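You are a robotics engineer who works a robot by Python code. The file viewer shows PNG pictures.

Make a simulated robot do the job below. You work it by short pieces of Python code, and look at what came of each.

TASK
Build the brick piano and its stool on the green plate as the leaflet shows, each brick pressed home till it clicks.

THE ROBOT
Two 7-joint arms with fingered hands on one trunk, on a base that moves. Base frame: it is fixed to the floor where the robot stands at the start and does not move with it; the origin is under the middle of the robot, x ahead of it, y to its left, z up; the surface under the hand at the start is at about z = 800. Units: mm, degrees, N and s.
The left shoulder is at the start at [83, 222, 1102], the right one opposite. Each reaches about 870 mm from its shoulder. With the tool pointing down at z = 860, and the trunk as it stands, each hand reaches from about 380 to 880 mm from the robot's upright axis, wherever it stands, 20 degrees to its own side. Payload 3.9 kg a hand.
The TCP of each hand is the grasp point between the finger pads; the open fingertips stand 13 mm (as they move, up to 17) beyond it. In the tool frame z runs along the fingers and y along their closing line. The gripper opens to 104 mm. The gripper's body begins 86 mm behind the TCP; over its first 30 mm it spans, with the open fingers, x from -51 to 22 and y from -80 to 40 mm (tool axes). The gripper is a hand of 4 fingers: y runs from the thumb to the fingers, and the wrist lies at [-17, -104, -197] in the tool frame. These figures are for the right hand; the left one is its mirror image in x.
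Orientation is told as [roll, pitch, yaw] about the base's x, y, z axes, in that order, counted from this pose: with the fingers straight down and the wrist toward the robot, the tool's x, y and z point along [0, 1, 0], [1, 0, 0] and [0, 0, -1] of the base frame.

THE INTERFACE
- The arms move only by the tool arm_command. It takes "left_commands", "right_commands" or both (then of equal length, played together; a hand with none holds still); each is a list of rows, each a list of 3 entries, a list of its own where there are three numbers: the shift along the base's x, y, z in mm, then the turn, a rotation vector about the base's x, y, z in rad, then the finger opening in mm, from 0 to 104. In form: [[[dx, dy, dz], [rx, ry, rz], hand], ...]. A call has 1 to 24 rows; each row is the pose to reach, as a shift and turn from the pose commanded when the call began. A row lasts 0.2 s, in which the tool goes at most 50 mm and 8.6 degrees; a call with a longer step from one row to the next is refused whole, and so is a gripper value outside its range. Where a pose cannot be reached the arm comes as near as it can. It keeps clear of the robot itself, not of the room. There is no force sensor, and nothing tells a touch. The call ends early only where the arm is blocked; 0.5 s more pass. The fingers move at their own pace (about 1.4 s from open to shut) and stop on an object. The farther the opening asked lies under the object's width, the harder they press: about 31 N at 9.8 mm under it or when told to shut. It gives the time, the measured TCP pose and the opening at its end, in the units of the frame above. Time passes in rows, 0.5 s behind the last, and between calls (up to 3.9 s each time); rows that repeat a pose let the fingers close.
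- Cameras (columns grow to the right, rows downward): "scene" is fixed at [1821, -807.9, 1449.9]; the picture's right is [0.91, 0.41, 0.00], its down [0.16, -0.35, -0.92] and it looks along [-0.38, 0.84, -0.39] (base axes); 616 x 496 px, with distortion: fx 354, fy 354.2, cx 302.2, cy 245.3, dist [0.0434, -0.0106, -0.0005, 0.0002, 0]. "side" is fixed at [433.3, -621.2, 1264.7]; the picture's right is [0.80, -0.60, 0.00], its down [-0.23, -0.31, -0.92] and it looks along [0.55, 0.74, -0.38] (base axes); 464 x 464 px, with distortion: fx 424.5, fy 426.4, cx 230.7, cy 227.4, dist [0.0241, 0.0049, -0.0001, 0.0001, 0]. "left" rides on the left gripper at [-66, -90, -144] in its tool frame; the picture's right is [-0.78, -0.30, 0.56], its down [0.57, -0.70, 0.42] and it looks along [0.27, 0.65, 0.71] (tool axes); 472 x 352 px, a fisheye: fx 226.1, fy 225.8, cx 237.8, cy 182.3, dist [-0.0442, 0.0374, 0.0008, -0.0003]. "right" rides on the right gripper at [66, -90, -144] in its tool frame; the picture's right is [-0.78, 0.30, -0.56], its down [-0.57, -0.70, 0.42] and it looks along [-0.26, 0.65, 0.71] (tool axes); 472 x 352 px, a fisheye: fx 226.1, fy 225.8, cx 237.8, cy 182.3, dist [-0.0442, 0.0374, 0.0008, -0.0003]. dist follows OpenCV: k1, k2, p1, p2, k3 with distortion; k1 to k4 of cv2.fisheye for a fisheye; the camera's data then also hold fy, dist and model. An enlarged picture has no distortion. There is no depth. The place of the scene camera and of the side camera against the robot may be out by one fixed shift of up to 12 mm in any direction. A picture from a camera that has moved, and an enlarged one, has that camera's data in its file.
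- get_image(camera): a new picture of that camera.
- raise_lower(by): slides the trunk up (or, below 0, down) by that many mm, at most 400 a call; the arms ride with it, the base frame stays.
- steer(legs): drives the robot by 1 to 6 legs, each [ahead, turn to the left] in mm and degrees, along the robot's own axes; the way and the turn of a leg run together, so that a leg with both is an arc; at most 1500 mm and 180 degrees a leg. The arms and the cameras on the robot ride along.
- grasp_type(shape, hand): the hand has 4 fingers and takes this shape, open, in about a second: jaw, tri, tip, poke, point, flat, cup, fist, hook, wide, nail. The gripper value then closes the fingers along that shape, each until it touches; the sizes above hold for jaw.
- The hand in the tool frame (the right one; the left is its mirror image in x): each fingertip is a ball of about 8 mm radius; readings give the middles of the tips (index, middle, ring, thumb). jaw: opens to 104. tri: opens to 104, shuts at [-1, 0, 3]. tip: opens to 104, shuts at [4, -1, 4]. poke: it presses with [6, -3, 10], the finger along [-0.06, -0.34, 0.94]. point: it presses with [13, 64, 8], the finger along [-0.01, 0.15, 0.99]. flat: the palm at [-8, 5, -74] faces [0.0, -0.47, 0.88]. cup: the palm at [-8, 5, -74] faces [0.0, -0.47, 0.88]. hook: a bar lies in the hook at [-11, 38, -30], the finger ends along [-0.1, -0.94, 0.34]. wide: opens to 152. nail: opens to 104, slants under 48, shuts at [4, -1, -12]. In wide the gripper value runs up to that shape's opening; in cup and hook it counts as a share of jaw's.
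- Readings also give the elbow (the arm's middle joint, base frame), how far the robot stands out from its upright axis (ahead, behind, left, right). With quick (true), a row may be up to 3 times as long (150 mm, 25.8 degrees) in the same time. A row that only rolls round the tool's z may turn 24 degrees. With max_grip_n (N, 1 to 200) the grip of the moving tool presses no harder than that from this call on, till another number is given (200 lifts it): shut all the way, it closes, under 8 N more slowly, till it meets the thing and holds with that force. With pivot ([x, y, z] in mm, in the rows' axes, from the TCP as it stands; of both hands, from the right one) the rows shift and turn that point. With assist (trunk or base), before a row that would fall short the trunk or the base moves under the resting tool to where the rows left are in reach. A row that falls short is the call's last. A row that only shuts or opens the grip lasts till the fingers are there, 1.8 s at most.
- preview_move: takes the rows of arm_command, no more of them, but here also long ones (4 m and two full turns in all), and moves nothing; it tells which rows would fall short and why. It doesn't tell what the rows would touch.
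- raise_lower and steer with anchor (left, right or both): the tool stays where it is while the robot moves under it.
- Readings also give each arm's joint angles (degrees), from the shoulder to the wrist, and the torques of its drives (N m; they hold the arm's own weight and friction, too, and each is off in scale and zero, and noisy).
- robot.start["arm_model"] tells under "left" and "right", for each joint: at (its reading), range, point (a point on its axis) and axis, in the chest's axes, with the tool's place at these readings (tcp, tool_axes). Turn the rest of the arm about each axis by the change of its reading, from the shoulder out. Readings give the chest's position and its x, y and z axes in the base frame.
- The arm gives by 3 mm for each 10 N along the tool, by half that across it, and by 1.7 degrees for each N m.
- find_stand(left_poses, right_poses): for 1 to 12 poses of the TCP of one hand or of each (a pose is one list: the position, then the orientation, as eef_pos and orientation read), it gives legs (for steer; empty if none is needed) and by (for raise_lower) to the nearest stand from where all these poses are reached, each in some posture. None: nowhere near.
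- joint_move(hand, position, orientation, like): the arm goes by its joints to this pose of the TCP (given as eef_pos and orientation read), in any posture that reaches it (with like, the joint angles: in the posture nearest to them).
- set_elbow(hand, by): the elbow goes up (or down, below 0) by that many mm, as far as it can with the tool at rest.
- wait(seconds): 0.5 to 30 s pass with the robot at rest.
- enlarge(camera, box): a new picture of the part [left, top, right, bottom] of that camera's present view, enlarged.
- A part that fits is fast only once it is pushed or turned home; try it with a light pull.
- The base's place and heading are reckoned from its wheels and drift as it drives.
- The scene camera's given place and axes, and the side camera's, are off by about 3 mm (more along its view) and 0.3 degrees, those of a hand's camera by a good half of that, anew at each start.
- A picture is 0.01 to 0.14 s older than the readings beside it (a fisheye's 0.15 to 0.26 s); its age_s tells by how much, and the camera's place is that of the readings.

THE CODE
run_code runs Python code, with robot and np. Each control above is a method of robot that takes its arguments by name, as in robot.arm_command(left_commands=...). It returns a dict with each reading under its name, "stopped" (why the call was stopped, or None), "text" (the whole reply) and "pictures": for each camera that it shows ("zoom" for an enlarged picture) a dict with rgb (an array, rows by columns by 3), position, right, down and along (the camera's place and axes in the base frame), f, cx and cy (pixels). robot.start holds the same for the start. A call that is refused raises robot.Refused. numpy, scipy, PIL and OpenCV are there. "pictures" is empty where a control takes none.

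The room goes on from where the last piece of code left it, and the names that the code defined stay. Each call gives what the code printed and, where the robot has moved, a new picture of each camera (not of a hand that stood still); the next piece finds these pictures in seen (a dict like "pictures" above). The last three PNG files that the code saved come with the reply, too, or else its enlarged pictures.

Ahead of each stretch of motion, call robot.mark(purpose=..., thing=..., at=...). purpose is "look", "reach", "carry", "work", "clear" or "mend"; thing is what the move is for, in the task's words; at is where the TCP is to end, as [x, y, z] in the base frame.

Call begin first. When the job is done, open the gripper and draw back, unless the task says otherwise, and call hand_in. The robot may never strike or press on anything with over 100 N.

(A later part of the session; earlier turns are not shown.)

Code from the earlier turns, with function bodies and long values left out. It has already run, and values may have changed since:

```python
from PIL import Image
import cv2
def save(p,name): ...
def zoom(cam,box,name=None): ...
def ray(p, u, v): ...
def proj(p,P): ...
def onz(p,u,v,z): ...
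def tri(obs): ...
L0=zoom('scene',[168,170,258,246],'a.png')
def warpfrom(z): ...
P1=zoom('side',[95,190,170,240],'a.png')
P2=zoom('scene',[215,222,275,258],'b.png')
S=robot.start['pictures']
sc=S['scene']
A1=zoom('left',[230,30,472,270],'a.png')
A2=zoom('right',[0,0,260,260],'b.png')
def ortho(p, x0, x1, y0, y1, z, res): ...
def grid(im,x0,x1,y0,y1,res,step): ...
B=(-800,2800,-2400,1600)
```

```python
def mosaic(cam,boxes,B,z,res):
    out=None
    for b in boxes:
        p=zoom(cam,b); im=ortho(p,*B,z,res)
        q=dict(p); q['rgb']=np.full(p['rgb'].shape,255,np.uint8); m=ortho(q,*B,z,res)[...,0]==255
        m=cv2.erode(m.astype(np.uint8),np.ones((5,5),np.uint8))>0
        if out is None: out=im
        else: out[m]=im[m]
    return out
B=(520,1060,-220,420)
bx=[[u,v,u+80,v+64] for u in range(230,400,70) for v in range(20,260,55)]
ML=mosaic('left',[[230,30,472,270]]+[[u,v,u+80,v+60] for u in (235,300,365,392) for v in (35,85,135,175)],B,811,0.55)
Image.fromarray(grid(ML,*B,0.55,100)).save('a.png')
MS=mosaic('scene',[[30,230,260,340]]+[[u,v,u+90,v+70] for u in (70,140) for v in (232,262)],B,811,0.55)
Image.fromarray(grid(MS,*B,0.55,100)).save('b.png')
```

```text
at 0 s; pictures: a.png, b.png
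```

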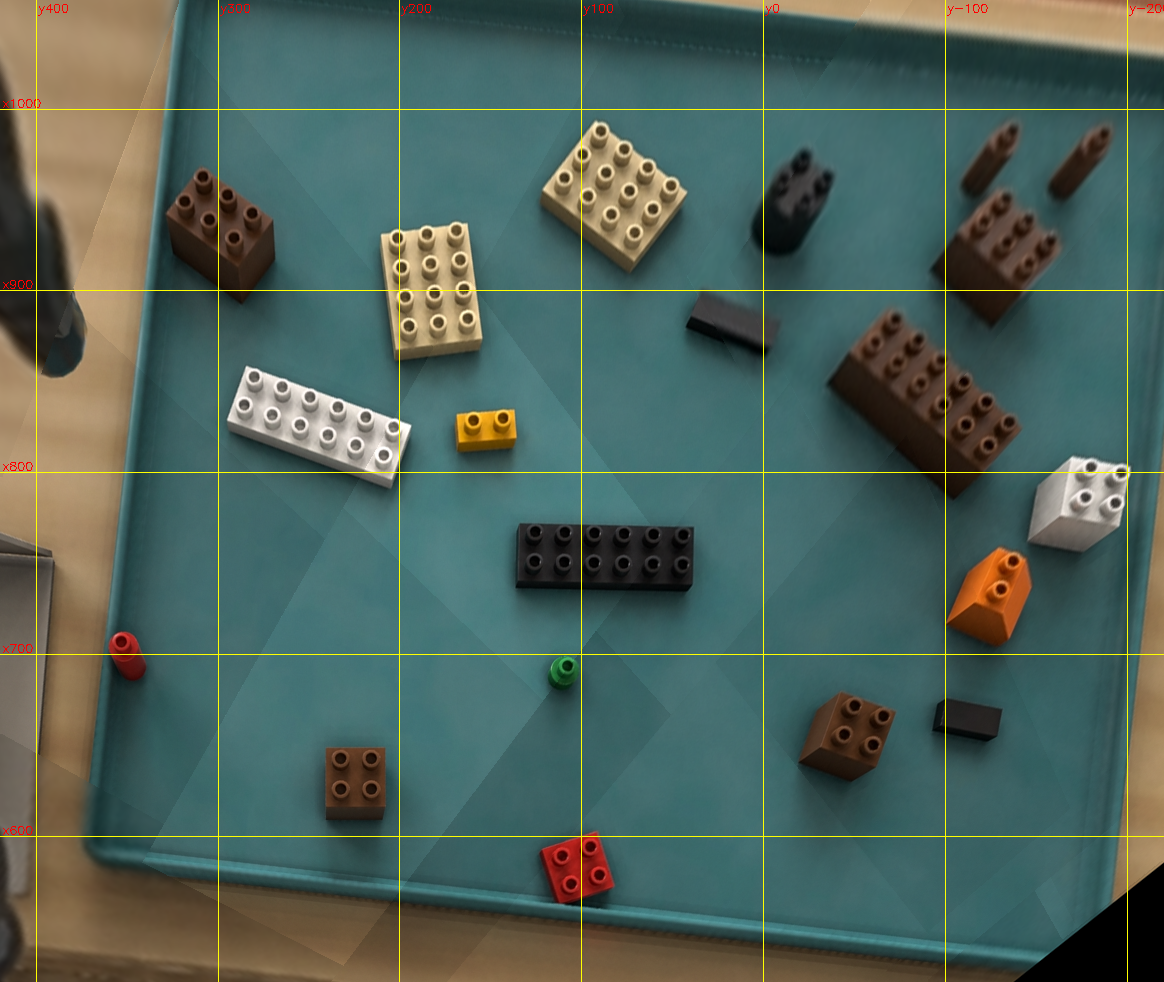

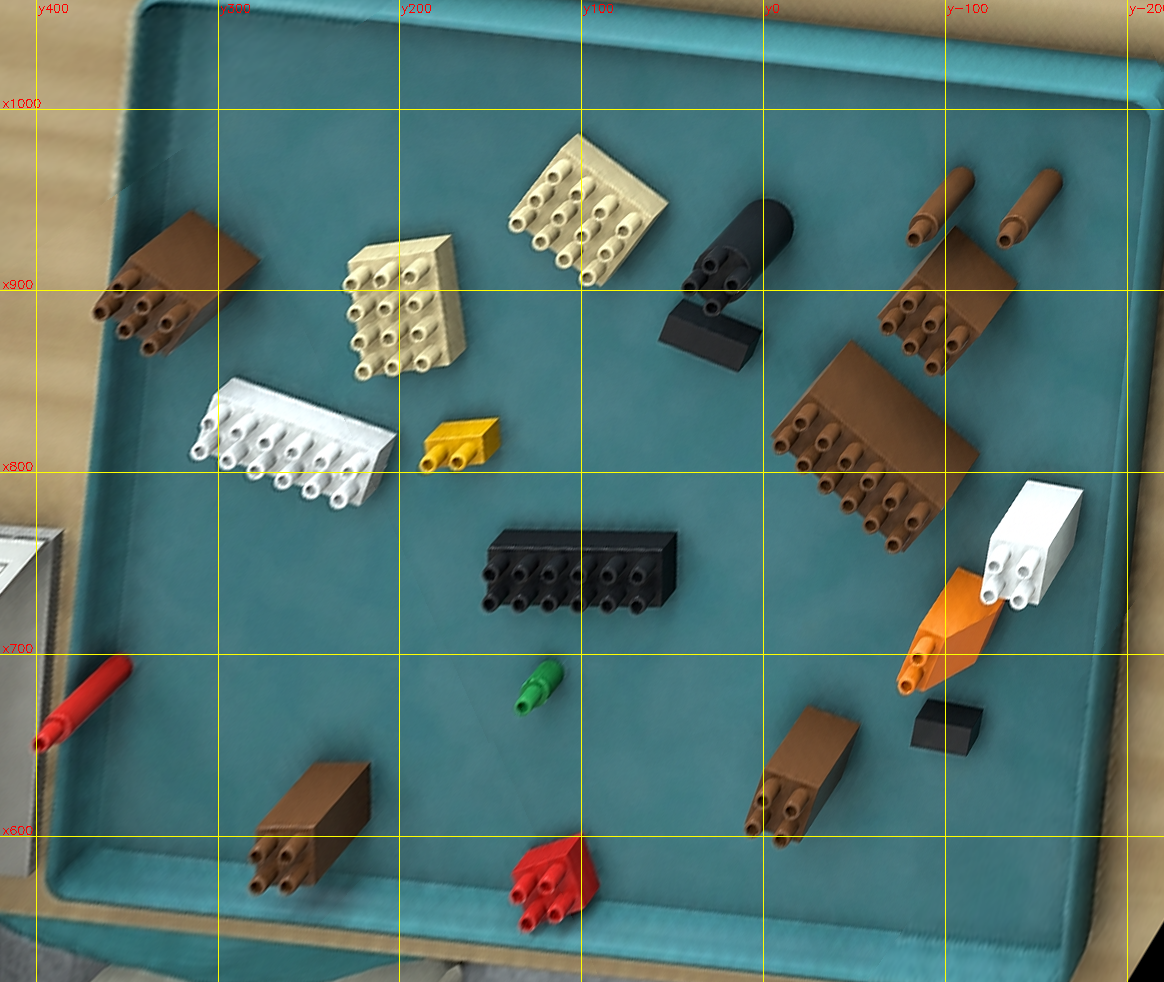

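```python
from scipy.spatial.transform import Rotation as Rot
from scipy.optimize import least_squares
AM=robot.start['arm_model']
R0=np.array([[0,1,0],[1,0,0],[0,0,-1.]]).T
def Rz(a): return Rot.from_euler('z',a,degrees=True).as_matrix()
def rpy2R(o): return Rot.from_euler('xyz',o,degrees=True).as_matrix()@R0
def R2rpy(R): return Rot.from_matrix(R@R0.T).as_euler('xyz',degrees=True)
def fk(h,q,pts=False):
    m=AM[h]; R=np.eye(3); t=np.zeros(3); J=[]
    for a,p,q0,qi in zip(m['axis'],m['point'],m['at'],q):
        a=np.array(a);p=np.array(p); J.append((R@p+t,R@a))
        Ri=Rot.from_rotvec(a/np.linalg.norm(a)*np.radians(qi-q0)).as_matrix()
        t=R@(p-Ri@p)+t; R=R@Ri
    P=R@np.array(m['tcp'])+t; RR=R@np.array(m['tool_axes']).T
    return (P,RR,J) if pts else (P,RR)
def ik(h,P,R,q0=None,margin=4,tries=4):
    m=AM[h]; rg=np.array(m['range']); lo=rg[:,0]+margin; hi=rg[:,1]-margin
    q0=np.array(AM['left']['at'] if q0 is None else q0,float); best=None
    rs=np.random.RandomState(0)
    for k in range(tries):
        s=np.clip(q0+(rs.randn(7)*35 if k else 0),lo+.1,hi-.1)
        def f(q):
            p,r=fk(h,q); return np.r_[p-P,200*Rot.from_matrix(r@R.T).as_rotvec(),0.004*(q-q0)]
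        def jac(q):
            p,r,J=fk(h,q,True); M=np.zeros((13,7))
            for i,(c,a) in enumerate(J): M[:3,i]=np.cross(a,p-c)*np.pi/180; M[3:6,i]=200*a*np.pi/180
            M[6:]=0.004*np.eye(7); return M
        o=least_squares(f,s,jac,bounds=(lo,hi),max_nfev=60); e=np.linalg.norm(o.fun[:6])
        if best is None or e<best[0]: best=(e,o.x)
        if e<0.5: break
    return best
# (x,y, angle of long axis)
parts0=dict(b23a=(920,297,53.5),tanA=(900,182,7.9),tanB=(952,83,51.7),white26=(825,244,70.2),gold=(824,152,95.7),black26=(755,87,88.8),green=(690,110,0),red11=(694,348,0),b22a=(628,224,0),red22=(584,102,17),tile13=(883,16,70),blackround=(937,-9,60),b26=(828,-77,48),b23b=(910,-116,48),leg1=(958,-107,0),leg2=(957,-155,0),white22=(776,-162,80),orange=(726,-119,67),b22b=(648,-38,70),tile12=(665,-111,83),plate=(916,536,-5))
ra=-6.3
def room2base(u,v): return (Rz(ra)@[u,v,0])[:2]
for (u,v,hd,cz) in [(1340,400,180,1097),(1340,400,180,1197)]:
    c=room2base(u,v); H=hd+ra
    print('stand',c,H,cz)
    for n,(x,y,a) in parts0.items():
        P=Rz(-H)@np.array([x-c[0],y-c[1],815-cz])
        s=''
        for h in ('left','right'):
            s+=' '+h[0]+':'
            if h=='right' and n not in('plate','red11','b23a'): continue
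            for yw in range(-120,121,30):
                e,q=ik(h,P,rpy2R([0,0,yw]),tries=2); s+='#' if e<1 else '.'
        print(n.ljust(10),P[:2].round(),round((a-H+90)%180-90),s)
print(robot.find_stand(left_poses=[[916,536,830,0,0,-5]])['text'])
```

```text
stand [1375.80140475  250.54040532] 173.7 1097
b23a       [458.   4.] 60  l:########. r:.########
tanA       [465. 120.] 14  l:#######.. r:
tanB       [403. 213.] 58  l:###..#... r:
white26    [547.  67.] 76  l:######### r:
gold       [538. 158.] -78  l:######### r:
black26    [599. 231.] -85  l:########. r:
green      [666. 215.] 6  l:.######## r:
red11      [688. -22.] 6  l:.######.. r:..######.
b22a       [740. 108.] 6  l:..#####.. r:
red22      [771. 235.] 23  l:...####.. r:
tile13     [464. 287.] 76  l:########. r:
blackround [408. 306.] 66  l:####.#... r:
b26        [509. 386.] 54  l:######### r:
b23b       [423. 415.] 54  l:######### r:
leg1       [376. 401.] 6  l:#####.#.. r:
leg2       [372. 449.] 6  l:######### r:
white22    [551. 476.] 86  l:######### r:
orange     [605. 439.] 73  l:.######## r:
b22b       [692. 367.] 76  l:..######. r:
tile12     [667. 437.] 89  l:..####### r:
plate      [ 488. -233.] 1  l:######... r:.########
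stand [1375.80140475  250.54040532] 173.7 1197
b23a       [458.   4.] 60  l:#######.. r:..#######
tanA       [465. 120.] 14  l:#######.. r:
tanB       [403. 213.] 58  l:#######.. r:
white26    [547.  67.] 76  l:########. r:
gold       [538. 158.] -78  l:########. r:
black26    [599. 231.] -85  l:######### r:
green      [666. 215.] 6  l:.#######. r:
red11      [688. -22.] 6  l:..####... r:..#####..
b22a       [740. 108.] 6  l:...###... r:
red22      [771. 235.] 23  l:...###... r:
tile13     [464. 287.] 76  l:########. r:
blackround [408. 306.] 66  l:########. r:
b26        [509. 386.] 54  l:######### r:
b23b       [423. 415.] 54  l:######### r:
leg1       [376. 401.] 6  l:########. r:
leg2       [372. 449.] 6  l:######### r:
white22    [551. 476.] 86  l:.######## r:
orange     [605. 439.] 73  l:..####### r:
b22b       [692. 367.] 76  l:...#####. r:
tile12     [667. 437.] 89  l:...#####. r:
plate      [ 488. -233.] 1  l:######... r:.########
legs: [[0.0, 33.7], [270.4, 0.0], [0.0, -48.7]]
by: 0.0
at 0 s; pictures: scene, side
```

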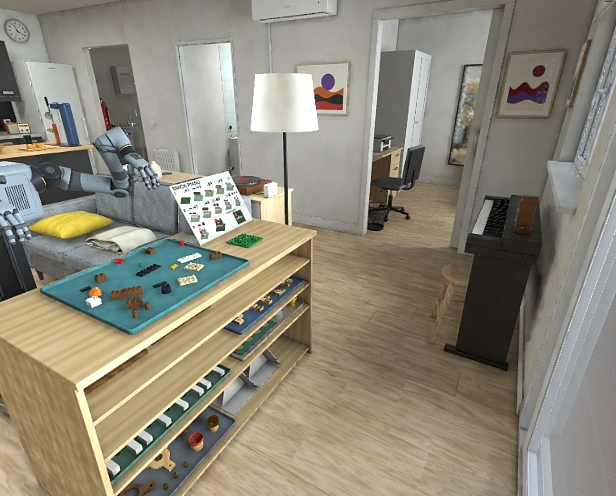

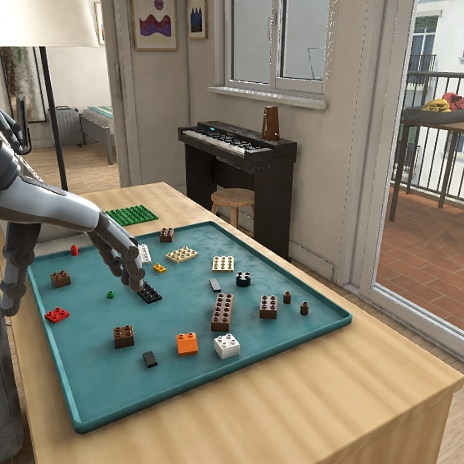

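```python
def sweep(h,P,R,cz,n=25):
    out=[];rs=np.random.RandomState(1)
    for k in range(n):
        rg=np.array(AM[h]['range']); q0=np.array(AM['left']['at'])+rs.randn(7)*40
        q0=np.clip(q0,rg[:,0]+5,rg[:,1]-5)
        e,q=ik(h,np.array(P,float)-[0,0,cz],R,q0,tries=1)
        if e<1: out.append((fk(h,q,True)[2][3][0]+[0,0,cz],q))
    out.sort(key=lambda a:a[0][2]); return out
for P,o in [((450,-200,950),(0,0,0)),((500,-200,930),(0,0,0)),((480,-150,950),(0,-30,20)),((450,-150,980),(0,-45,20))]:
    print(P,o)
    r=sweep('right',P,rpy2R(o),1197)
    for e,q in r[:1]+r[len(r)//2:len(r)//2+1]+r[-1:]: print('  ',e.round(),q.round())
print(robot.preview_move(right_commands=[[[-60,30,-180],[0,0,0],104]],left_commands=[[[-60,-80,-130],[0,0,0],104]])['text'])
```

```text
(450, -200, 950) (0, 0, 0)
   [  95. -264.  910.] [  -1.   10.  -16.  140.   -2. -101.   18.]
   [  95. -264.  910.] [  -1.   10.  -16.  140.   -2. -101.   18.]
   [  95. -264.  910.] [  -1.   10.  -16.  140.   -2. -101.   18.]
(500, -200, 930) (0, 0, 0)
   [ 130. -342.  938.] [  6.  27. -19. 132.  10. -93.  32.]
   [ 154. -457. 1044.] [ 14.  58. -31. 135.  27. -81.  57.]
   [ 214. -411. 1355.] [-53. 143.  29. 131.  34. -35. 112.]
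(480, -150, 950) (0, -30, 20)
   [  51. -460. 1029.] [-10.  58. -29. 140.  -8. -40.  55.]
   [  51. -460. 1029.] [-10.  58. -29. 140.  -8. -40.  55.]
   [ 119. -507. 1152.] [ 11.  84. -52. 138. -25. -38.  96.]
(450, -150, 980) (0, -45, 20)
   [ -34. -421. 1009.] [-28.  47. -23. 140. -37. -21.  65.]
   [ -34. -421. 1009.] [-28.  47. -23. 140. -37. -21.  65.]
   [ 135. -507. 1221.] [ 37.  96. -86. 140. -61. -50. 132.]
every row is in reach
left fingertips at the last pose, as now bent (base frame): [[547.0, 219.0, 951.0], [548.0, 242.0, 950.0], [548.0, 266.0, 954.0], [428.0, 231.0, 953.0]]
right fingertips at the last pose, as now bent (base frame): [[538.0, -165.0, 849.0], [539.0, -188.0, 848.0], [538.0, -212.0, 852.0], [419.0, -177.0, 851.0]]
at 0 s; pictures: scene, side
```

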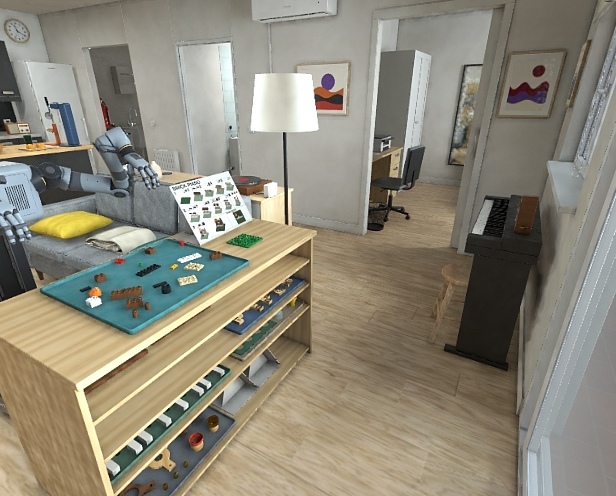

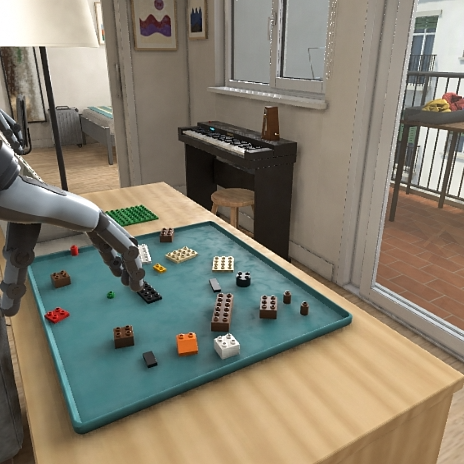

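```python
from scipy.spatial.transform import Slerp
ST=dict(robot.start)
def upd(r):
    for k,v in r.items():
        if k not in('pictures',): ST[k]=v
    if r.get('stopped'): print('STOPPED',r['stopped'])
    return r
def pose(h): return np.array(ST[h+'_eef_pos'],float),rpy2R(ST[h+'_orientation'])
def show(h=None):
    for hh in ([h] if h else ['left','right']):
        print(hh,ST[hh+'_eef_pos'],ST[hh+'_orientation'],'w',ST[hh+'_width'],'q',ST[hh+'_joint angles'],'elb',ST[hh+'_elbow'])
    print('t',ST['time'],'base',ST['robot x, y, heading'],'chest',ST['chest position'],'out',ST['stands out'])
def path(way,vmax=44,wmax=7.5,blend=30,ease=True,n=None):
    # way: list of (P,R,opening); returns list of (P,R,w) rows along a corner-rounded path
    Ps=np.array([w[0] for w in way],float); Rs=Rot.from_matrix([w[1] for w in way]); Ws=np.array([w[2] for w in way],float)
    seg=[max(np.linalg.norm(Ps[i+1]-Ps[i])/vmax,np.degrees((Rs[i+1]*Rs[i].inv()).magnitude())/wmax,1e-3) for i in range(len(way)-1)]
    T=np.r_[0,np.cumsum(seg)]; sl=Slerp(T,Rs); L=T[-1]
    if n is None: n=max(1,int(np.ceil(L+(1.6 if ease and L>1 else 0))))
    k=np.arange(1,n+1)
    if ease and n>=3:
        w=np.minimum(1,np.minimum((k-0.3)/1.5,(n-k+0.6)/2.0)); s=np.cumsum(w)/w.sum()*L
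    else: s=k/n*L
    def at(t): return np.array([np.interp(t,T,Ps[:,i]) for i in range(3)])
    rows=[]
    for t in s:
        t=min(t,L); b=min(blend/vmax,t,L-t)
        P=np.mean([at(x) for x in np.linspace(t-b,t+b,9)],0)
        rows.append((P,sl(t).as_matrix(),float(np.interp(t,T,Ws))))
    return rows
def torows(rows,P0,R_0):
    return [[[float(x) for x in (P-P0)],[float(x) for x in Rot.from_matrix(R@R_0.T).as_rotvec()],float(np.clip(w,0,152))] for P,R,w in rows]
robot.mark(purpose='reach',thing='the front of the sideboard with the green plate',at=[470,220,970])
upd(robot.raise_lower(by=100)); show()
PL,RL=pose('left');PR,RR=pose('right')
a=path([(PL,RL,104),((480,220,970),R0,104)],n=8); b=path([(PR,RR,104),((475,-185,950),R0,104)],n=8)
r=upd(robot.arm_command(left_commands=torows(a,PL,RL),right_commands=torows(b,PR,RR))); show()
print(r['text'])
```

```text
left [548.3, 308.8, 1182.4] [0.0, 0.1, -0.1] w 103.5 q [39.5, 58.4, 0.6, 119.6, 59.3, -108.1, 35.6] elb [241.9, 450.0, 1117.0]
right [538.8, -207.2, 1129.9] [-0.1, 0.0, -0.2] w 103.6 q [72.2, 89.9, -54.9, 132.4, 74.2, -74.5, 64.9] elb [200.8, -480.3, 1276.0]
t 1.8 base [-2.7, 0.4, 0.2] chest [0.3, 0.9, 1196.5] out [626.0, 235.0, 529.0, 550.0]
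left [479.7, 222.3, 971.8] [0.0, 0.0, -0.1] w 103.5 q [8.7, 57.3, -18.9, 141.2, 32.1, -87.3, 52.3] elb [133.9, 459.7, 1040.9]
right [477.7, -184.7, 953.5] [-0.1, 0.0, -0.2] w 103.7 q [45.0, 86.0, -63.8, 143.7, 35.7, -67.1, 82.7] elb [183.9, -496.0, 1199.5]
t 3.8 base [-2.7, 0.4, 0.2] chest [0.2, 1.0, 1196.8] out [557.0, 235.0, 536.0, 561.0]
time: 3.8
left_eef_pos: [479.7, 222.3, 971.8]
left_orientation: [0.0, 0.0, -0.1]
left_width: 103.5
left_shape: jaw
left_fingertips: [[-12.2, 59.4, 2.4], [11.3, 60.8, 3.4], [34.9, 60.6, -0.4], [-0.5, -60.7, 1.3]]
left_joint angles: [8.7, 57.3, -18.9, 141.2, 32.1, -87.3, 52.3]
left_joint torques: [9.04, 5.99, 7.01, 4.48, -1.17, 0.47, -0.03]
left_elbow: [133.9, 459.7, 1040.9]
right_eef_pos: [477.7, -184.7, 953.5]
right_orientation: [-0.1, 0.0, -0.2]
right_width: 103.7
right_shape: jaw
right_fingertips: [[12.4, 58.8, 2.6], [-10.6, 60.1, 4.6], [-35.1, 59.6, -0.1], [0.3, -60.1, 0.5]]
right_joint angles: [45.0, 86.0, -63.8, 143.7, 35.7, -67.1, 82.7]
right_joint torques: [8.66, 7.85, 11.01, 3.24, -0.88, 0.2, -0.07]
right_elbow: [183.9, -496.0, 1199.5]
left joints allow a turn about the tool's z of: [240.0, -40.0]
right joints allow a turn about the tool's z of: [90.0, -240.0]
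trunk travel left (down, up): [-650.0, 290.0]
robot x, y, heading: [-2.7, 0.4, 0.2]
stands out: [557.0, 235.0, 536.0, 561.0]
chest position: [0.2, 1.0, 1196.8]
chest axes: [[1.0, 0.0, -0.0003], [0.0, 1.0, -0.0001], [0.0003, 0.0001, 1.0]]
at 4 s; pictures: scene, right, left, side
```

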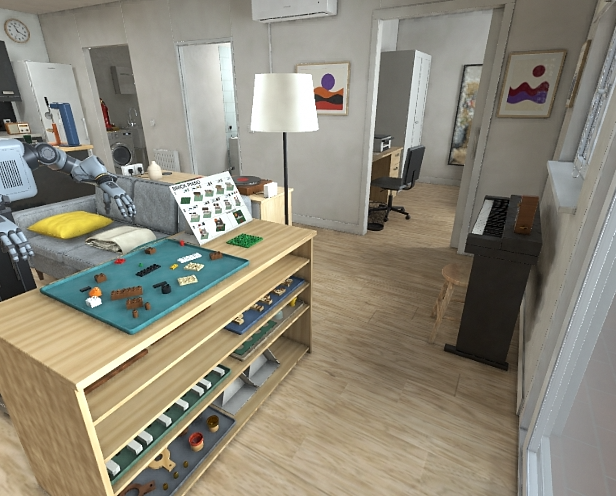

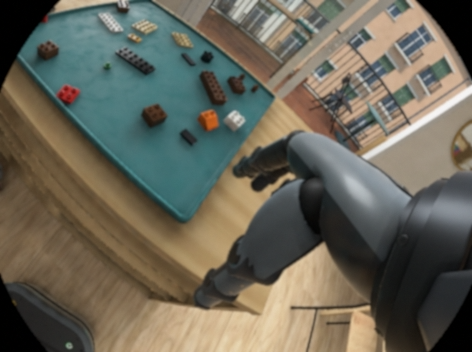

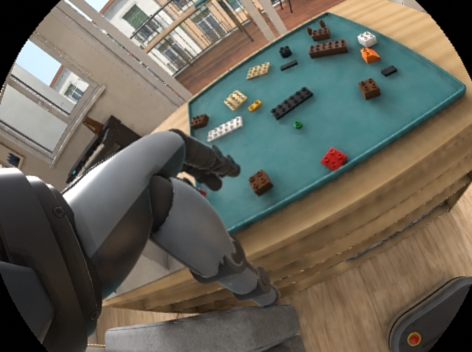

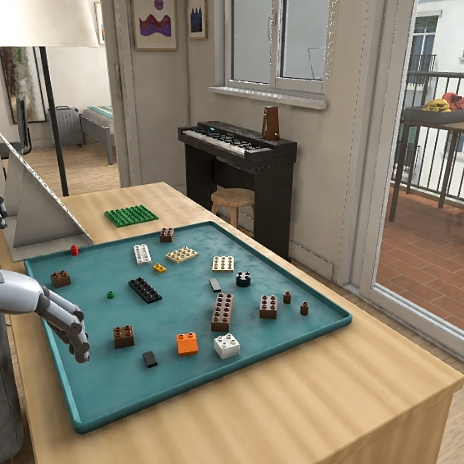

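```python
upd(robot.set_elbow(hand='right',by=-280)); show()
REF={}
REF['side_plate']=zoom('side',[95,180,170,255],'a.png')
REF['scene_plate']=zoom('scene',[215,218,275,266])
REF['side_tray']=[zoom('side',[u,v,u+78,v+78]) for u in (40,110,180,245) for v in (220,260,300)]
REF['scene_tray']=[zoom('scene',[u,v,u+100,v+80]) for u in (70,135) for v in (232,)]
zoom('right',[270,270,400,352],'b.png');
```

```text
left [479.9, 223.1, 971.9] [0.0, 0.1, -0.1] w 103.5 q [8.8, 57.2, -18.8, 141.1, 32.2, -87.5, 52.2] elb [138.6, 459.6, 1038.9]
right [477.7, -184.4, 953.6] [0.0, 0.0, -0.2] w 103.7 q [5.3, 18.1, -18.6, 135.9, 3.9, -100.3, 27.5] elb [127.6, -300.8, 920.9]
t 6.0 base [-2.7, 0.4, 0.2] chest [0.7, 1.1, 1197.5] out [557.0, 235.0, 537.0, 370.0]
at 6 s; pictures: scene, side, a.png, b.png
```

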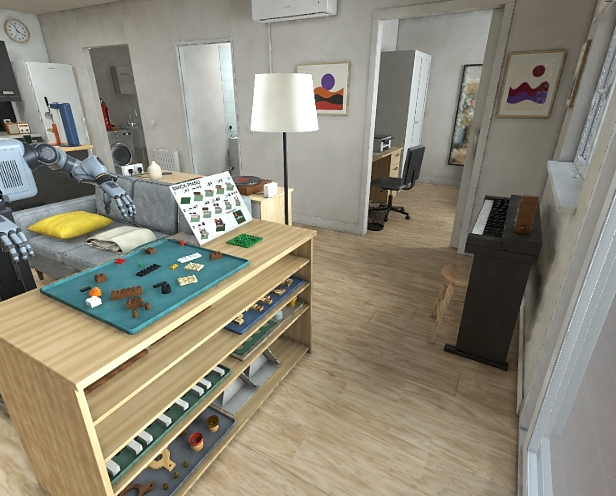

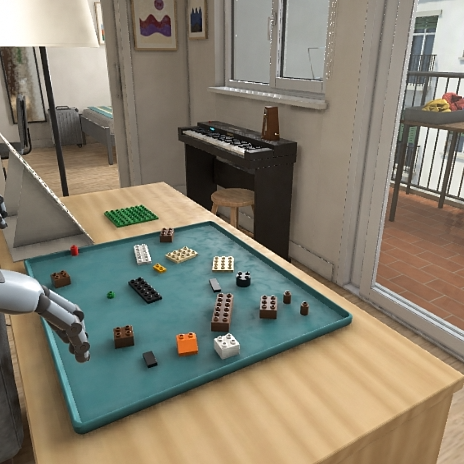

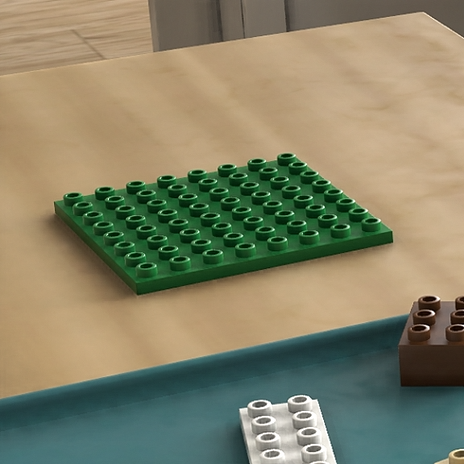

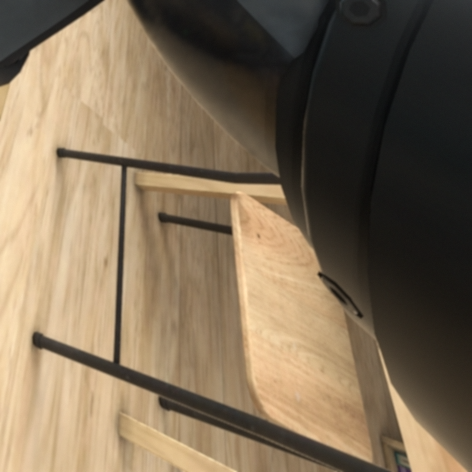

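```python
z=zoom('right',[270,270,400,352])
for uv in [(60,152),(37,340),(162,217),(163,403),(137,180),(122,425)]: 
    P=onz(z,*uv,0); print(P.round(), (Rz(-ra)@P).round())
lf=robot.get_image(camera='left')['pictures']['left']; rt=robot.get_image(camera='right')['pictures']['right']
sd=S['side']
for nm,P in [('near corner',onz(rt,261,312,800)),('far corner side',onz(sd,464,378,800)),('far corner scene',onz(S['scene'],77,385,800)),('far left side',onz(sd,163,181,800)),('far left scene',onz(S['scene'],316,231,800))]: print(nm,P.round(),(Rz(-ra)@P).round())
def sim(legs,x=0,y=0,h=6.5):
    out=[]
    for d,t in legs:
        for k in range(40):
            h+=t/80; x+=d/40*np.cos(np.radians(h)); y+=d/40*np.sin(np.radians(h)); h+=t/80; out.append((x,y,h))
    return np.array(out)
def boxd(p,u0=485,u1=1085,v0=-295,v1=940): return np.hypot(max(u0-p[0],0,p[0]-u1),max(v0-p[1],0,p[1]-v1))
legs=[[0,-76.5],[400,0],[525,70],[400,0],[730,90],[590,0],[0,90]]
o=sim(legs); print(o[39::40].round())
body=[(205,150),(205,-150),(150,210),(150,-210),(-235,150),(-235,-150),(-170,210),(-170,-210),(0,215),(0,-215),(70,215),(-70,215)]
arm=[(557,-240),(130,-370),(380,-300)]
for i in range(len(legs)):
    oo=o[i*40:(i+1)*40]
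    print(legs[i],'base clear',round(min(boxd(q[:2]+(Rz(q[2])@[*b,0])[:2]) for q in oo for b in body)),'vmin',round(min((q[:2]+(Rz(q[2])@[*b,0])[:2])[1] for q in oo for b in arm)),'umax',round(max((q[:2]+(Rz(q[2])@[*b,0])[:2])[0] for q in oo for b in arm)))
```

```text
[  752. -1243.     0.] [  884. -1153.     0.]
[  359. -1230.     0.] [  492. -1183.     0.]
[  734. -1699.     0.] [  916. -1608.     0.]
[  338. -1683.     0.] [  521. -1635.     0.]
[  794. -1580.     0.] [  962. -1483.     0.]
[  276. -1528.     0.] [  442. -1489.     0.]
near corner [ 456. -353.  800.] [ 492. -301.  800.]
far corner side [1032. -419.  800.] [1072. -303.  800.]
far corner scene [1048. -414.  800.] [1088. -296.  800.]
far left side [1176.  810.  800.] [1080.  934.  800.]
far left scene [1178.  812.  800.] [1082.  937.  800.]
[[   0.    0.  -70.]
 [ 137. -376.  -70.]
 [ 541. -659.    0.]
 [ 941. -659.    0.]
 [1405. -194.   90.]
 [1405.  396.   90.]
 [1405.  396.  180.]]
[0, -76.5] base clear 227 vmin -606 umax 574
[400, 0] base clear 140 vmin -981 umax 102
[525, 70] base clear 128 vmin -1100 umax 1098
[400, 0] base clear 149 vmin -1029 umax 1498
[730, 90] base clear 74 vmin -1023 umax 1839
[590, 0] base clear 105 vmin -49 umax 1775
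[0, 90] base clear 62 vmin 541 umax 1770
at 6 s; pictures: 066_zoom.png
```

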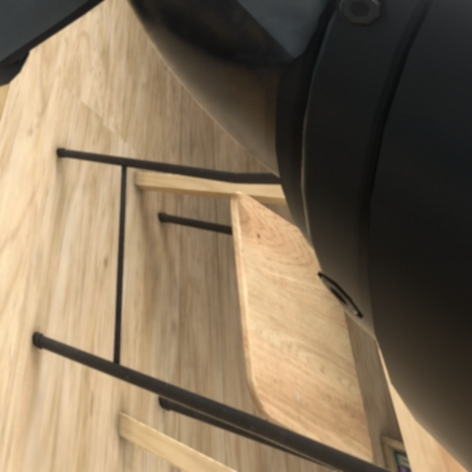

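```python
robot.mark(purpose='reach',thing='the front of the sideboard with the green plate',at=[880,30,970])
upd(robot.steer(legs=[[0,-76.5]])); show()
lf=robot.get_image(camera='left')['pictures']['left']; rt=robot.get_image(camera='right')['pictures']['right']
B=(-800,2400,-2400,400)
Image.fromarray(np.hstack([grid(ortho(p,*B,0,5),*B,5,400) for p in (lf,rt)])).save('a.png')
```

```text
left [316.3, -422.2, 972.6] [0.0, 0.1, -77.8] w 103.5 q [8.8, 57.2, -18.8, 141.1, 32.2, -87.5, 52.2] elb [476.5, -37.1, 1040.6]
right [-81.0, -505.7, 952.7] [0.1, -0.1, -77.9] w 103.7 q [5.5, 18.3, -18.7, 135.9, 4.0, -100.4, 27.6] elb [-271.4, -186.7, 923.9]
t 9.8 base [0.2, 2.4, -78.0] chest [1.1, 0.3, 1197.5] out [557.0, 241.0, 536.0, 371.0]
at 10 s; pictures: scene, right, left, side, a.png
```

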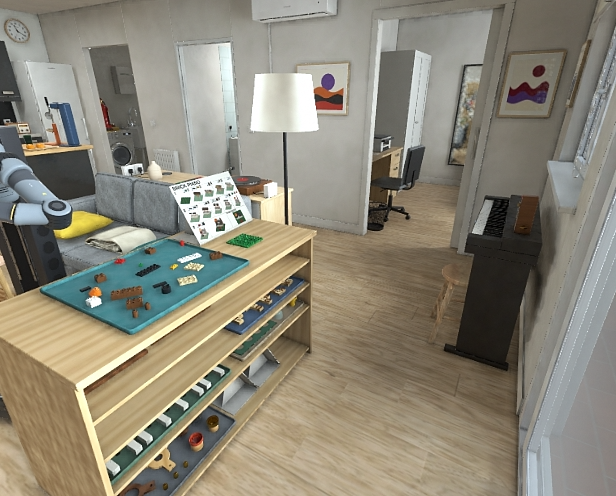

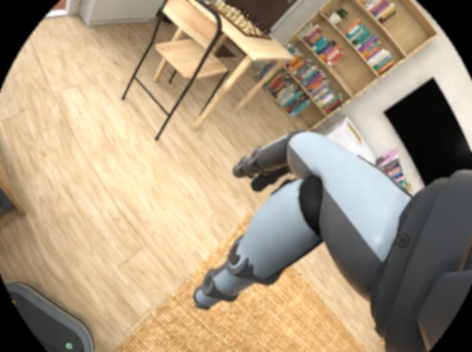

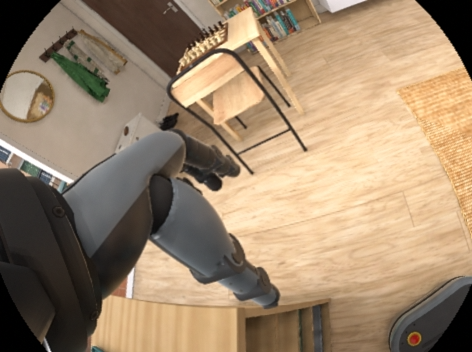

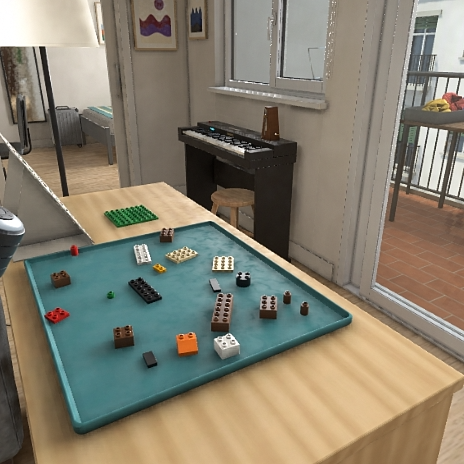

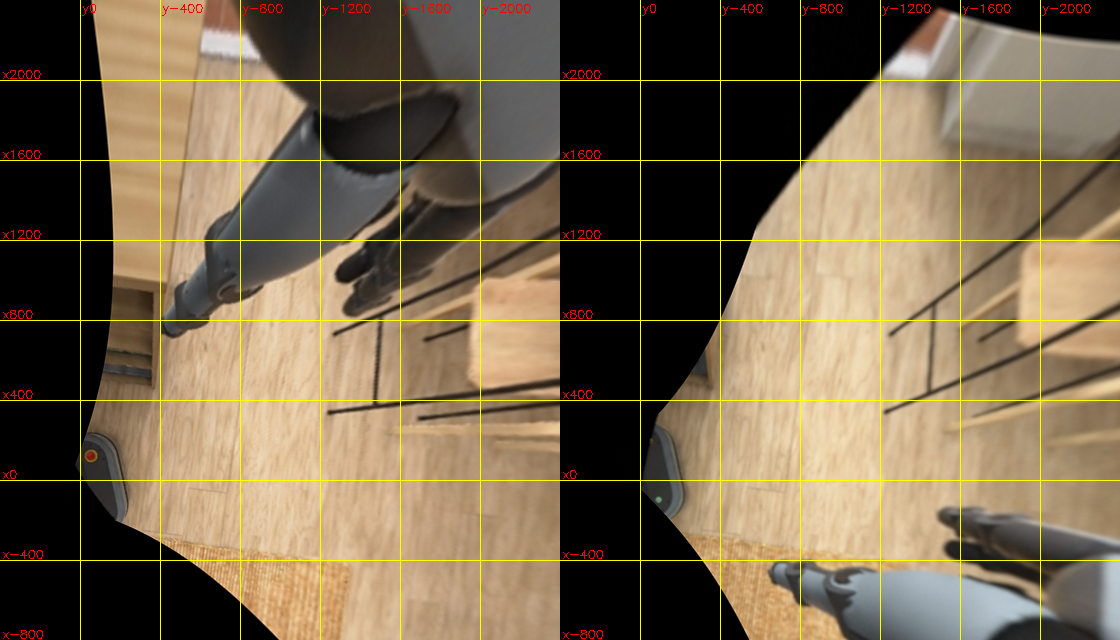

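```python
print(tri([(lf,168,88),(rt,152,5)]))
legs=[[365,0],[540,71.7],[430,0],[700,90]]
o=sim(legs,0,2,-78+6.3); print(o[39::40].round())
for i in range(len(legs)):
    oo=o[i*40:(i+1)*40]
    print(legs[i],'base clear',round(min(boxd(q[:2]+(Rz(q[2])@[*b,0])[:2]) for q in oo for b in body)),'vmin',round(min((q[:2]+(Rz(q[2])@[*b,0])[:2])[1] for q in oo for b in arm)),'umax',round(max((q[:2]+(Rz(q[2])@[*b,0])[:2])[0] for q in oo for b in arm)))
upd(robot.steer(legs=legs)); show()
x,y,h=ST['robot x, y, heading']; print(Rz(-ra)@[x,y,0],h-ra)
lf=robot.get_image(camera='left')['pictures']['left']; rt=robot.get_image(camera='right')['pictures']['right']
B=(400,1500,-400,1000)
Image.fromarray(np.hstack([grid(ortho(p,*B,800,2.5),*B,2.5,200) for p in (lf,rt)])).save('a.png')
```

```text
(array([ 524.15330309, -979.17062077,  858.03902753]), [np.float64(54.970015964989926), np.float64(54.9700159649904)])
[[ 115. -345.  -72.]
 [ 524. -641.    0.]
 [ 954. -641.    0.]
 [1400. -195.   90.]]
[365, 0] base clear 152 vmin -949 umax 62
[540, 71.7] base clear 122 vmin -1082 umax 1081
[430, 0] base clear 131 vmin -1011 umax 1511
[700, 90] base clear 66 vmin -1005 umax 1838
left [1131.9, 144.9, 973.1] [0.0, 0.0, 87.7] w 103.5 q [8.8, 57.2, -18.8, 141.2, 32.2, -87.5, 52.2] elb [881.6, -187.2, 1038.1]
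right [1537.6, 128.2, 952.7] [0.0, 0.0, 87.7] w 103.7 q [5.4, 18.2, -18.8, 135.9, 3.9, -100.4, 27.7] elb [1640.3, -228.7, 924.9]
t 21.9 base [1332.1, -340.5, 87.6] chest [1333.9, -341.9, 1196.6] out [556.0, 235.0, 536.0, 371.0]
[1361.41992169 -192.26662953    0.        ] 93.89999999999999
at 22 s; pictures: scene, right, left, side, a.png
```

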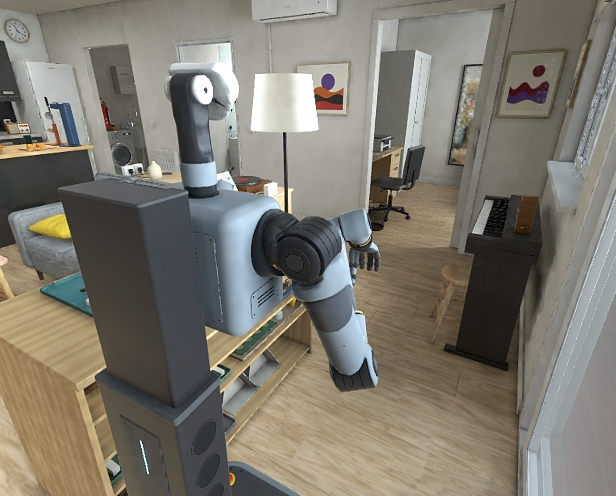

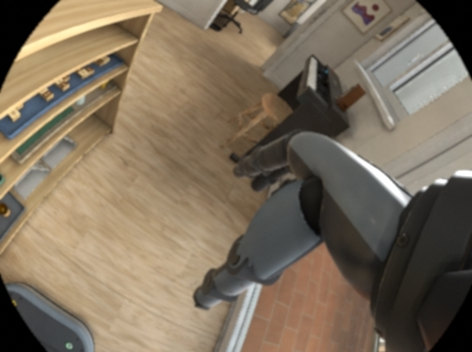

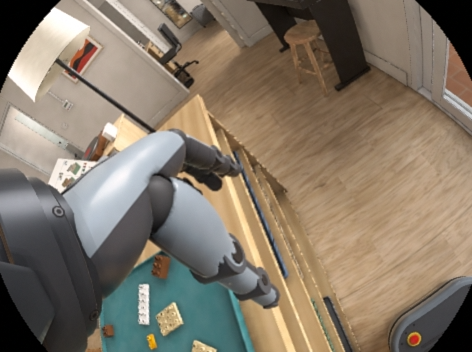

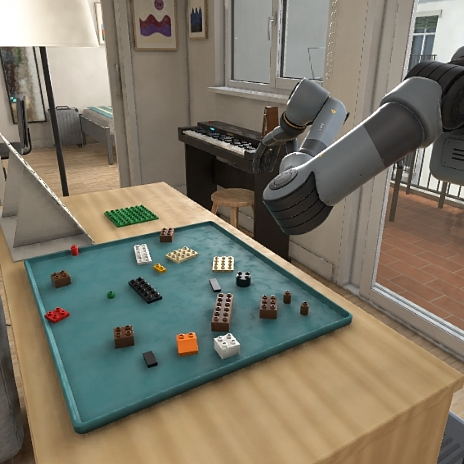

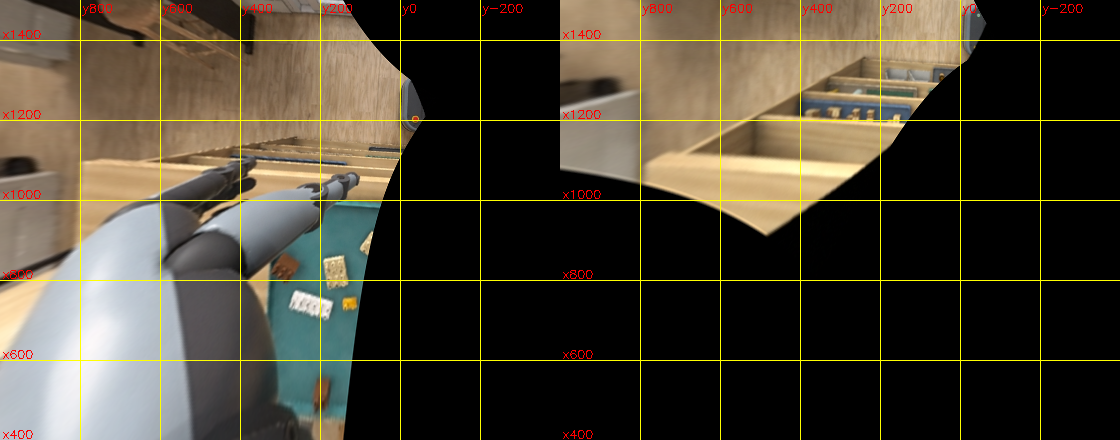

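```python
za=zoom('left',[100,250,240,352]); zb=zoom('left',[170,70,240,130])
B=(680,900,60,330)
Image.fromarray(grid(ortho(za,*B,811,0.4),*B,0.4,50)).save('a.png')
B=(1000,1200,700,900)
Image.fromarray(grid(ortho(zb,*B,800,0.4),*B,0.4,50)).save('b.png')
```

```text
at 22 s; pictures: a.png, b.png
```

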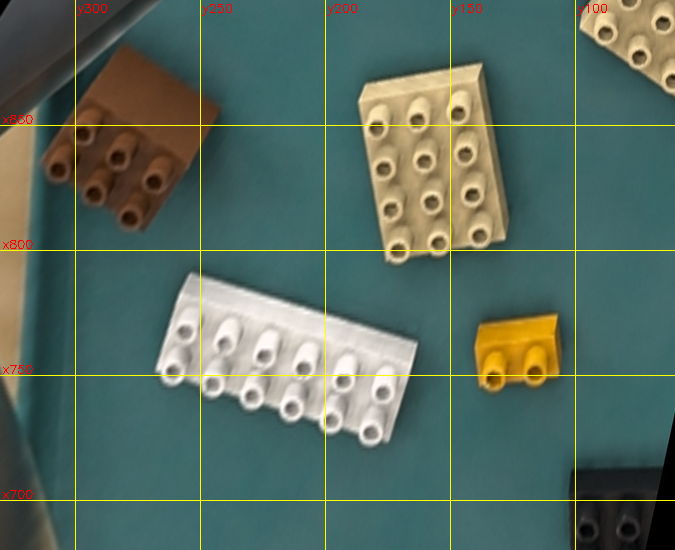

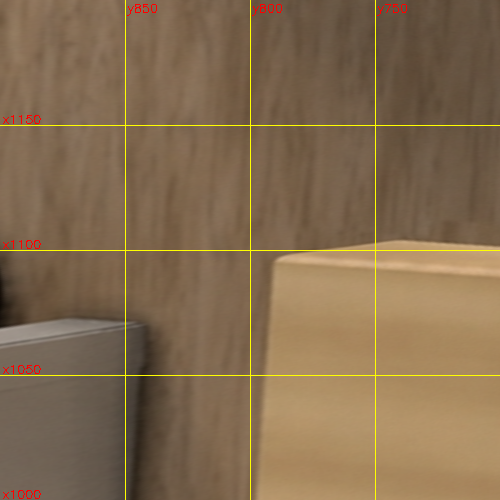

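```python
legs=[[545,0],[70,86.5]]
o=sim(legs,1413,-180,91.9); print(o[39::40].round())
for i in range(len(legs)):
    oo=o[i*40:(i+1)*40]
    print(legs[i],'base clear',round(min(boxd(q[:2]+(Rz(q[2])@[*b,0])[:2]) for q in oo for b in body)))
legs=[[585,0],[0,86.5]]
o=sim(legs,1413,-180,91.9); print(o[39::40].round())
for i in range(len(legs)):
    oo=o[i*40:(i+1)*40]
    print(legs[i],'base clear',round(min(boxd(q[:2]+(Rz(q[2])@[*b,0])[:2]) for q in oo for b in body)))
upd(robot.steer(legs=[[555,0],[45,86.5]])); show()
lf=robot.get_image(camera='left')['pictures']['left']; rt=robot.get_image(camera='right')['pictures']['right']
B=(400,1300,-300,900)
Image.fromarray(np.hstack([grid(ortho(p,*B,805,2),*B,2,200) for p in (lf,rt)])).save('a.png')
```

```text
[[1395.  365.   92.]
 [1350.  410.  178.]]
[545, 0] base clear 93
[70, 86.5] base clear 34
[[1394.  405.   92.]
 [1394.  405.  178.]]
[585, 0] base clear 91
[0, 86.5] base clear 51
STOPPED stopped in leg 2: the robot was blocked (the scanner: something stands in the base's way); the commanded pose is now the measured one
left [871.5, 450.9, 973.1] [0.1, 0.0, 129.9] w 103.5 q [8.8, 57.2, -18.9, 141.2, 32.1, -87.6, 52.3] elb [912.0, 35.5, 1039.5]
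right [1182.7, 711.6, 952.1] [0.0, 0.0, 129.9] w 103.7 q [5.5, 18.2, -18.8, 135.9, 4.0, -100.4, 27.6] elb [1499.3, 517.9, 921.3]
t 31.5 base [1347.2, 226.9, 130.0] chest [1348.6, 226.3, 1196.3] out [557.0, 235.0, 536.0, 371.0]
at 31 s; pictures: scene, right, left, side, a.png
```

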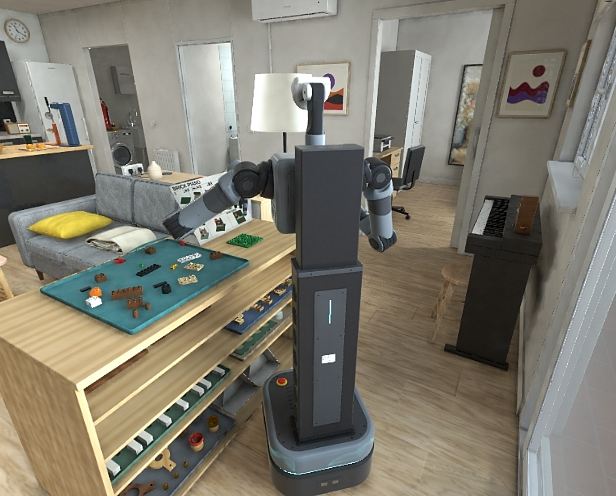

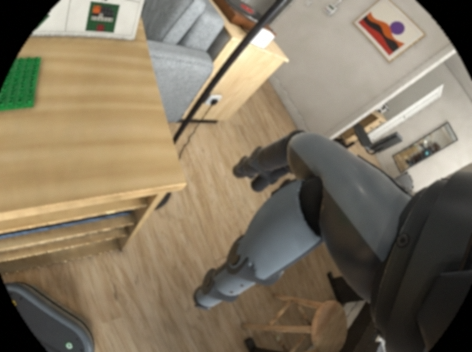

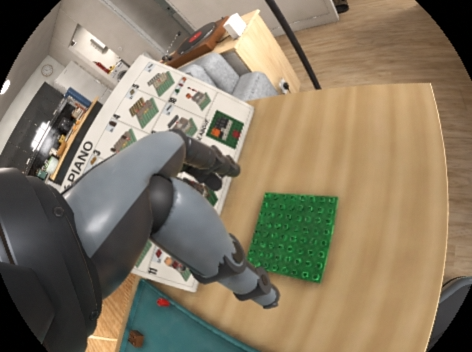

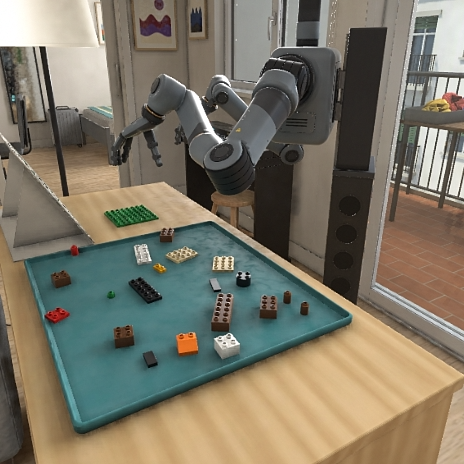

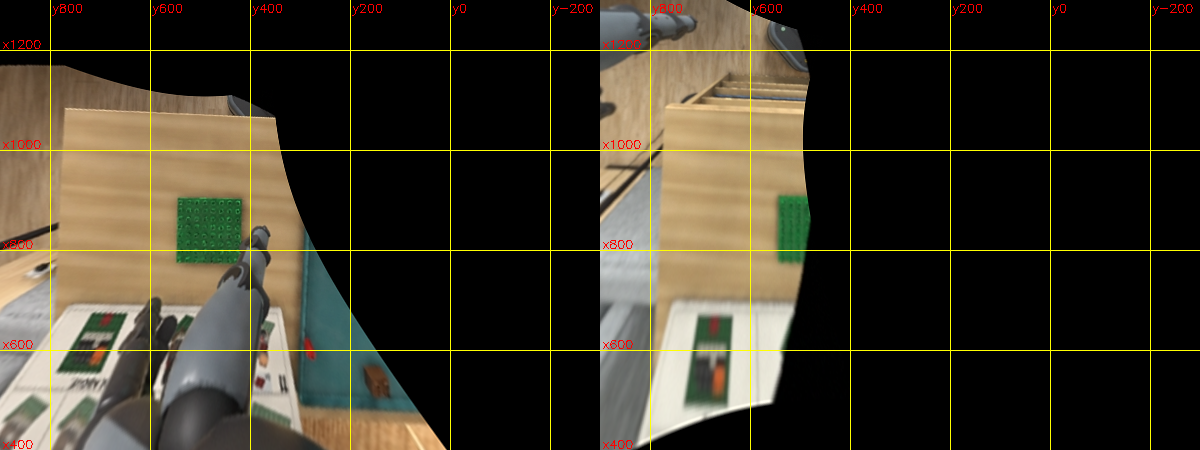

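```python
PLz=zoom('left',[240,185,345,290],'a.png')
z4=zoom('left',[115,60,215,135],'b.png')
z5=zoom('left',[195,100,255,155],'c.png')
```

```text
at 31 s; pictures: a.png, b.png, c.png
```

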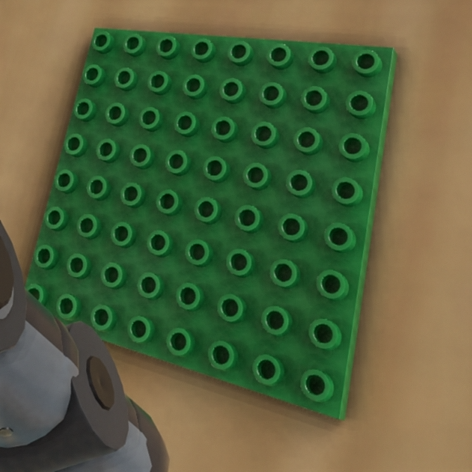

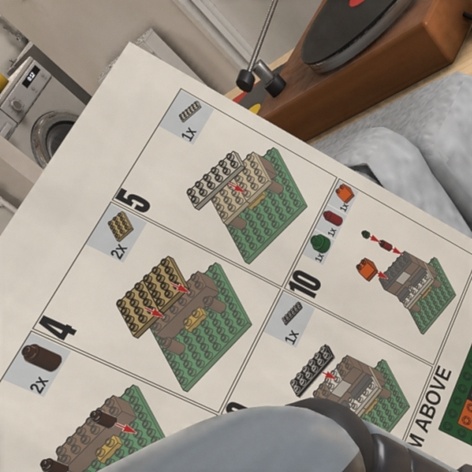

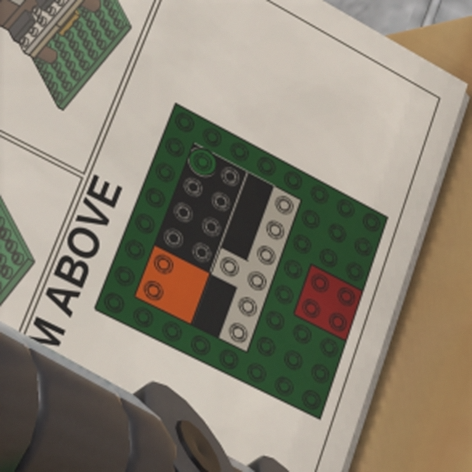

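```python
def cell(z,c4,zs,W=900,H=970):
    # c4: corners in z (tl,tr,br,bl); zs: finer zoom
    s=z['f']/zs['f']; A=np.array([[s,0,z['cx']-s*zs['cx']],[0,s,z['cy']-s*zs['cy']],[0,0,1]])
    M=cv2.getPerspectiveTransform(np.float32(c4),np.float32([[0,0],[W,0],[W,H],[0,H]]))@A
    return cv2.warpPerspective(zs['rgb'].astype(np.uint8),M,(W,H),flags=cv2.INTER_CUBIC)
zs=zoom('left',[138,98,176,130])
print(zs['f'],z4['f'],zs['along'],z4['along'])
im=cell(z4,[(33,329),(111,206),(283,288),(222,412)],zs)
Image.fromarray(im).save('a.png')
```

```text
1760.8 795.7 [-0.6196  0.3244 -0.7147] [-0.6196  0.3244 -0.7147]
at 31 s; pictures: a.png
```

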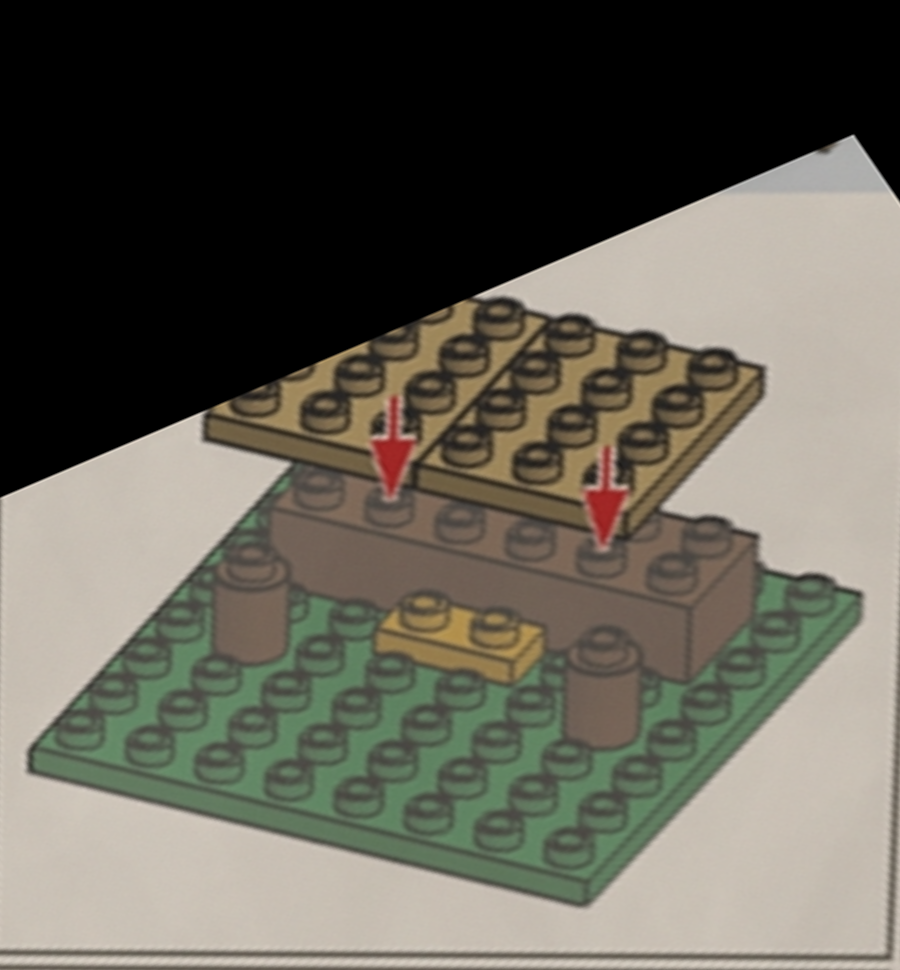

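```python
upd(robot.steer(legs=[[0,47.5]])); show()
lf=robot.get_image(camera='left')['pictures']['left']; rt=robot.get_image(camera='right')['pictures']['right']
B=(400,1300,-300,900)
Image.fromarray(np.hstack([grid(ortho(p,*B,805,2),*B,2,200) for p in (lf,rt)])).save('a.png')
```

```text
left [858.1, 33.5, 973.1] [0.0, 0.2, 176.9] w 103.5 q [8.8, 57.1, -18.8, 141.2, 32.2, -87.6, 52.3] elb [1187.5, -224.8, 1041.6]
right [882.2, 438.1, 951.1] [0.0, 0.1, 176.7] w 103.7 q [5.5, 18.2, -18.8, 135.9, 3.9, -100.5, 27.7] elb [1235.0, 535.3, 921.9]
t 34.1 base [1345.4, 226.7, 176.8] chest [1348.1, 228.4, 1196.5] out [557.0, 242.0, 535.0, 371.0]
at 34 s; pictures: scene, right, left, side, a.png
```

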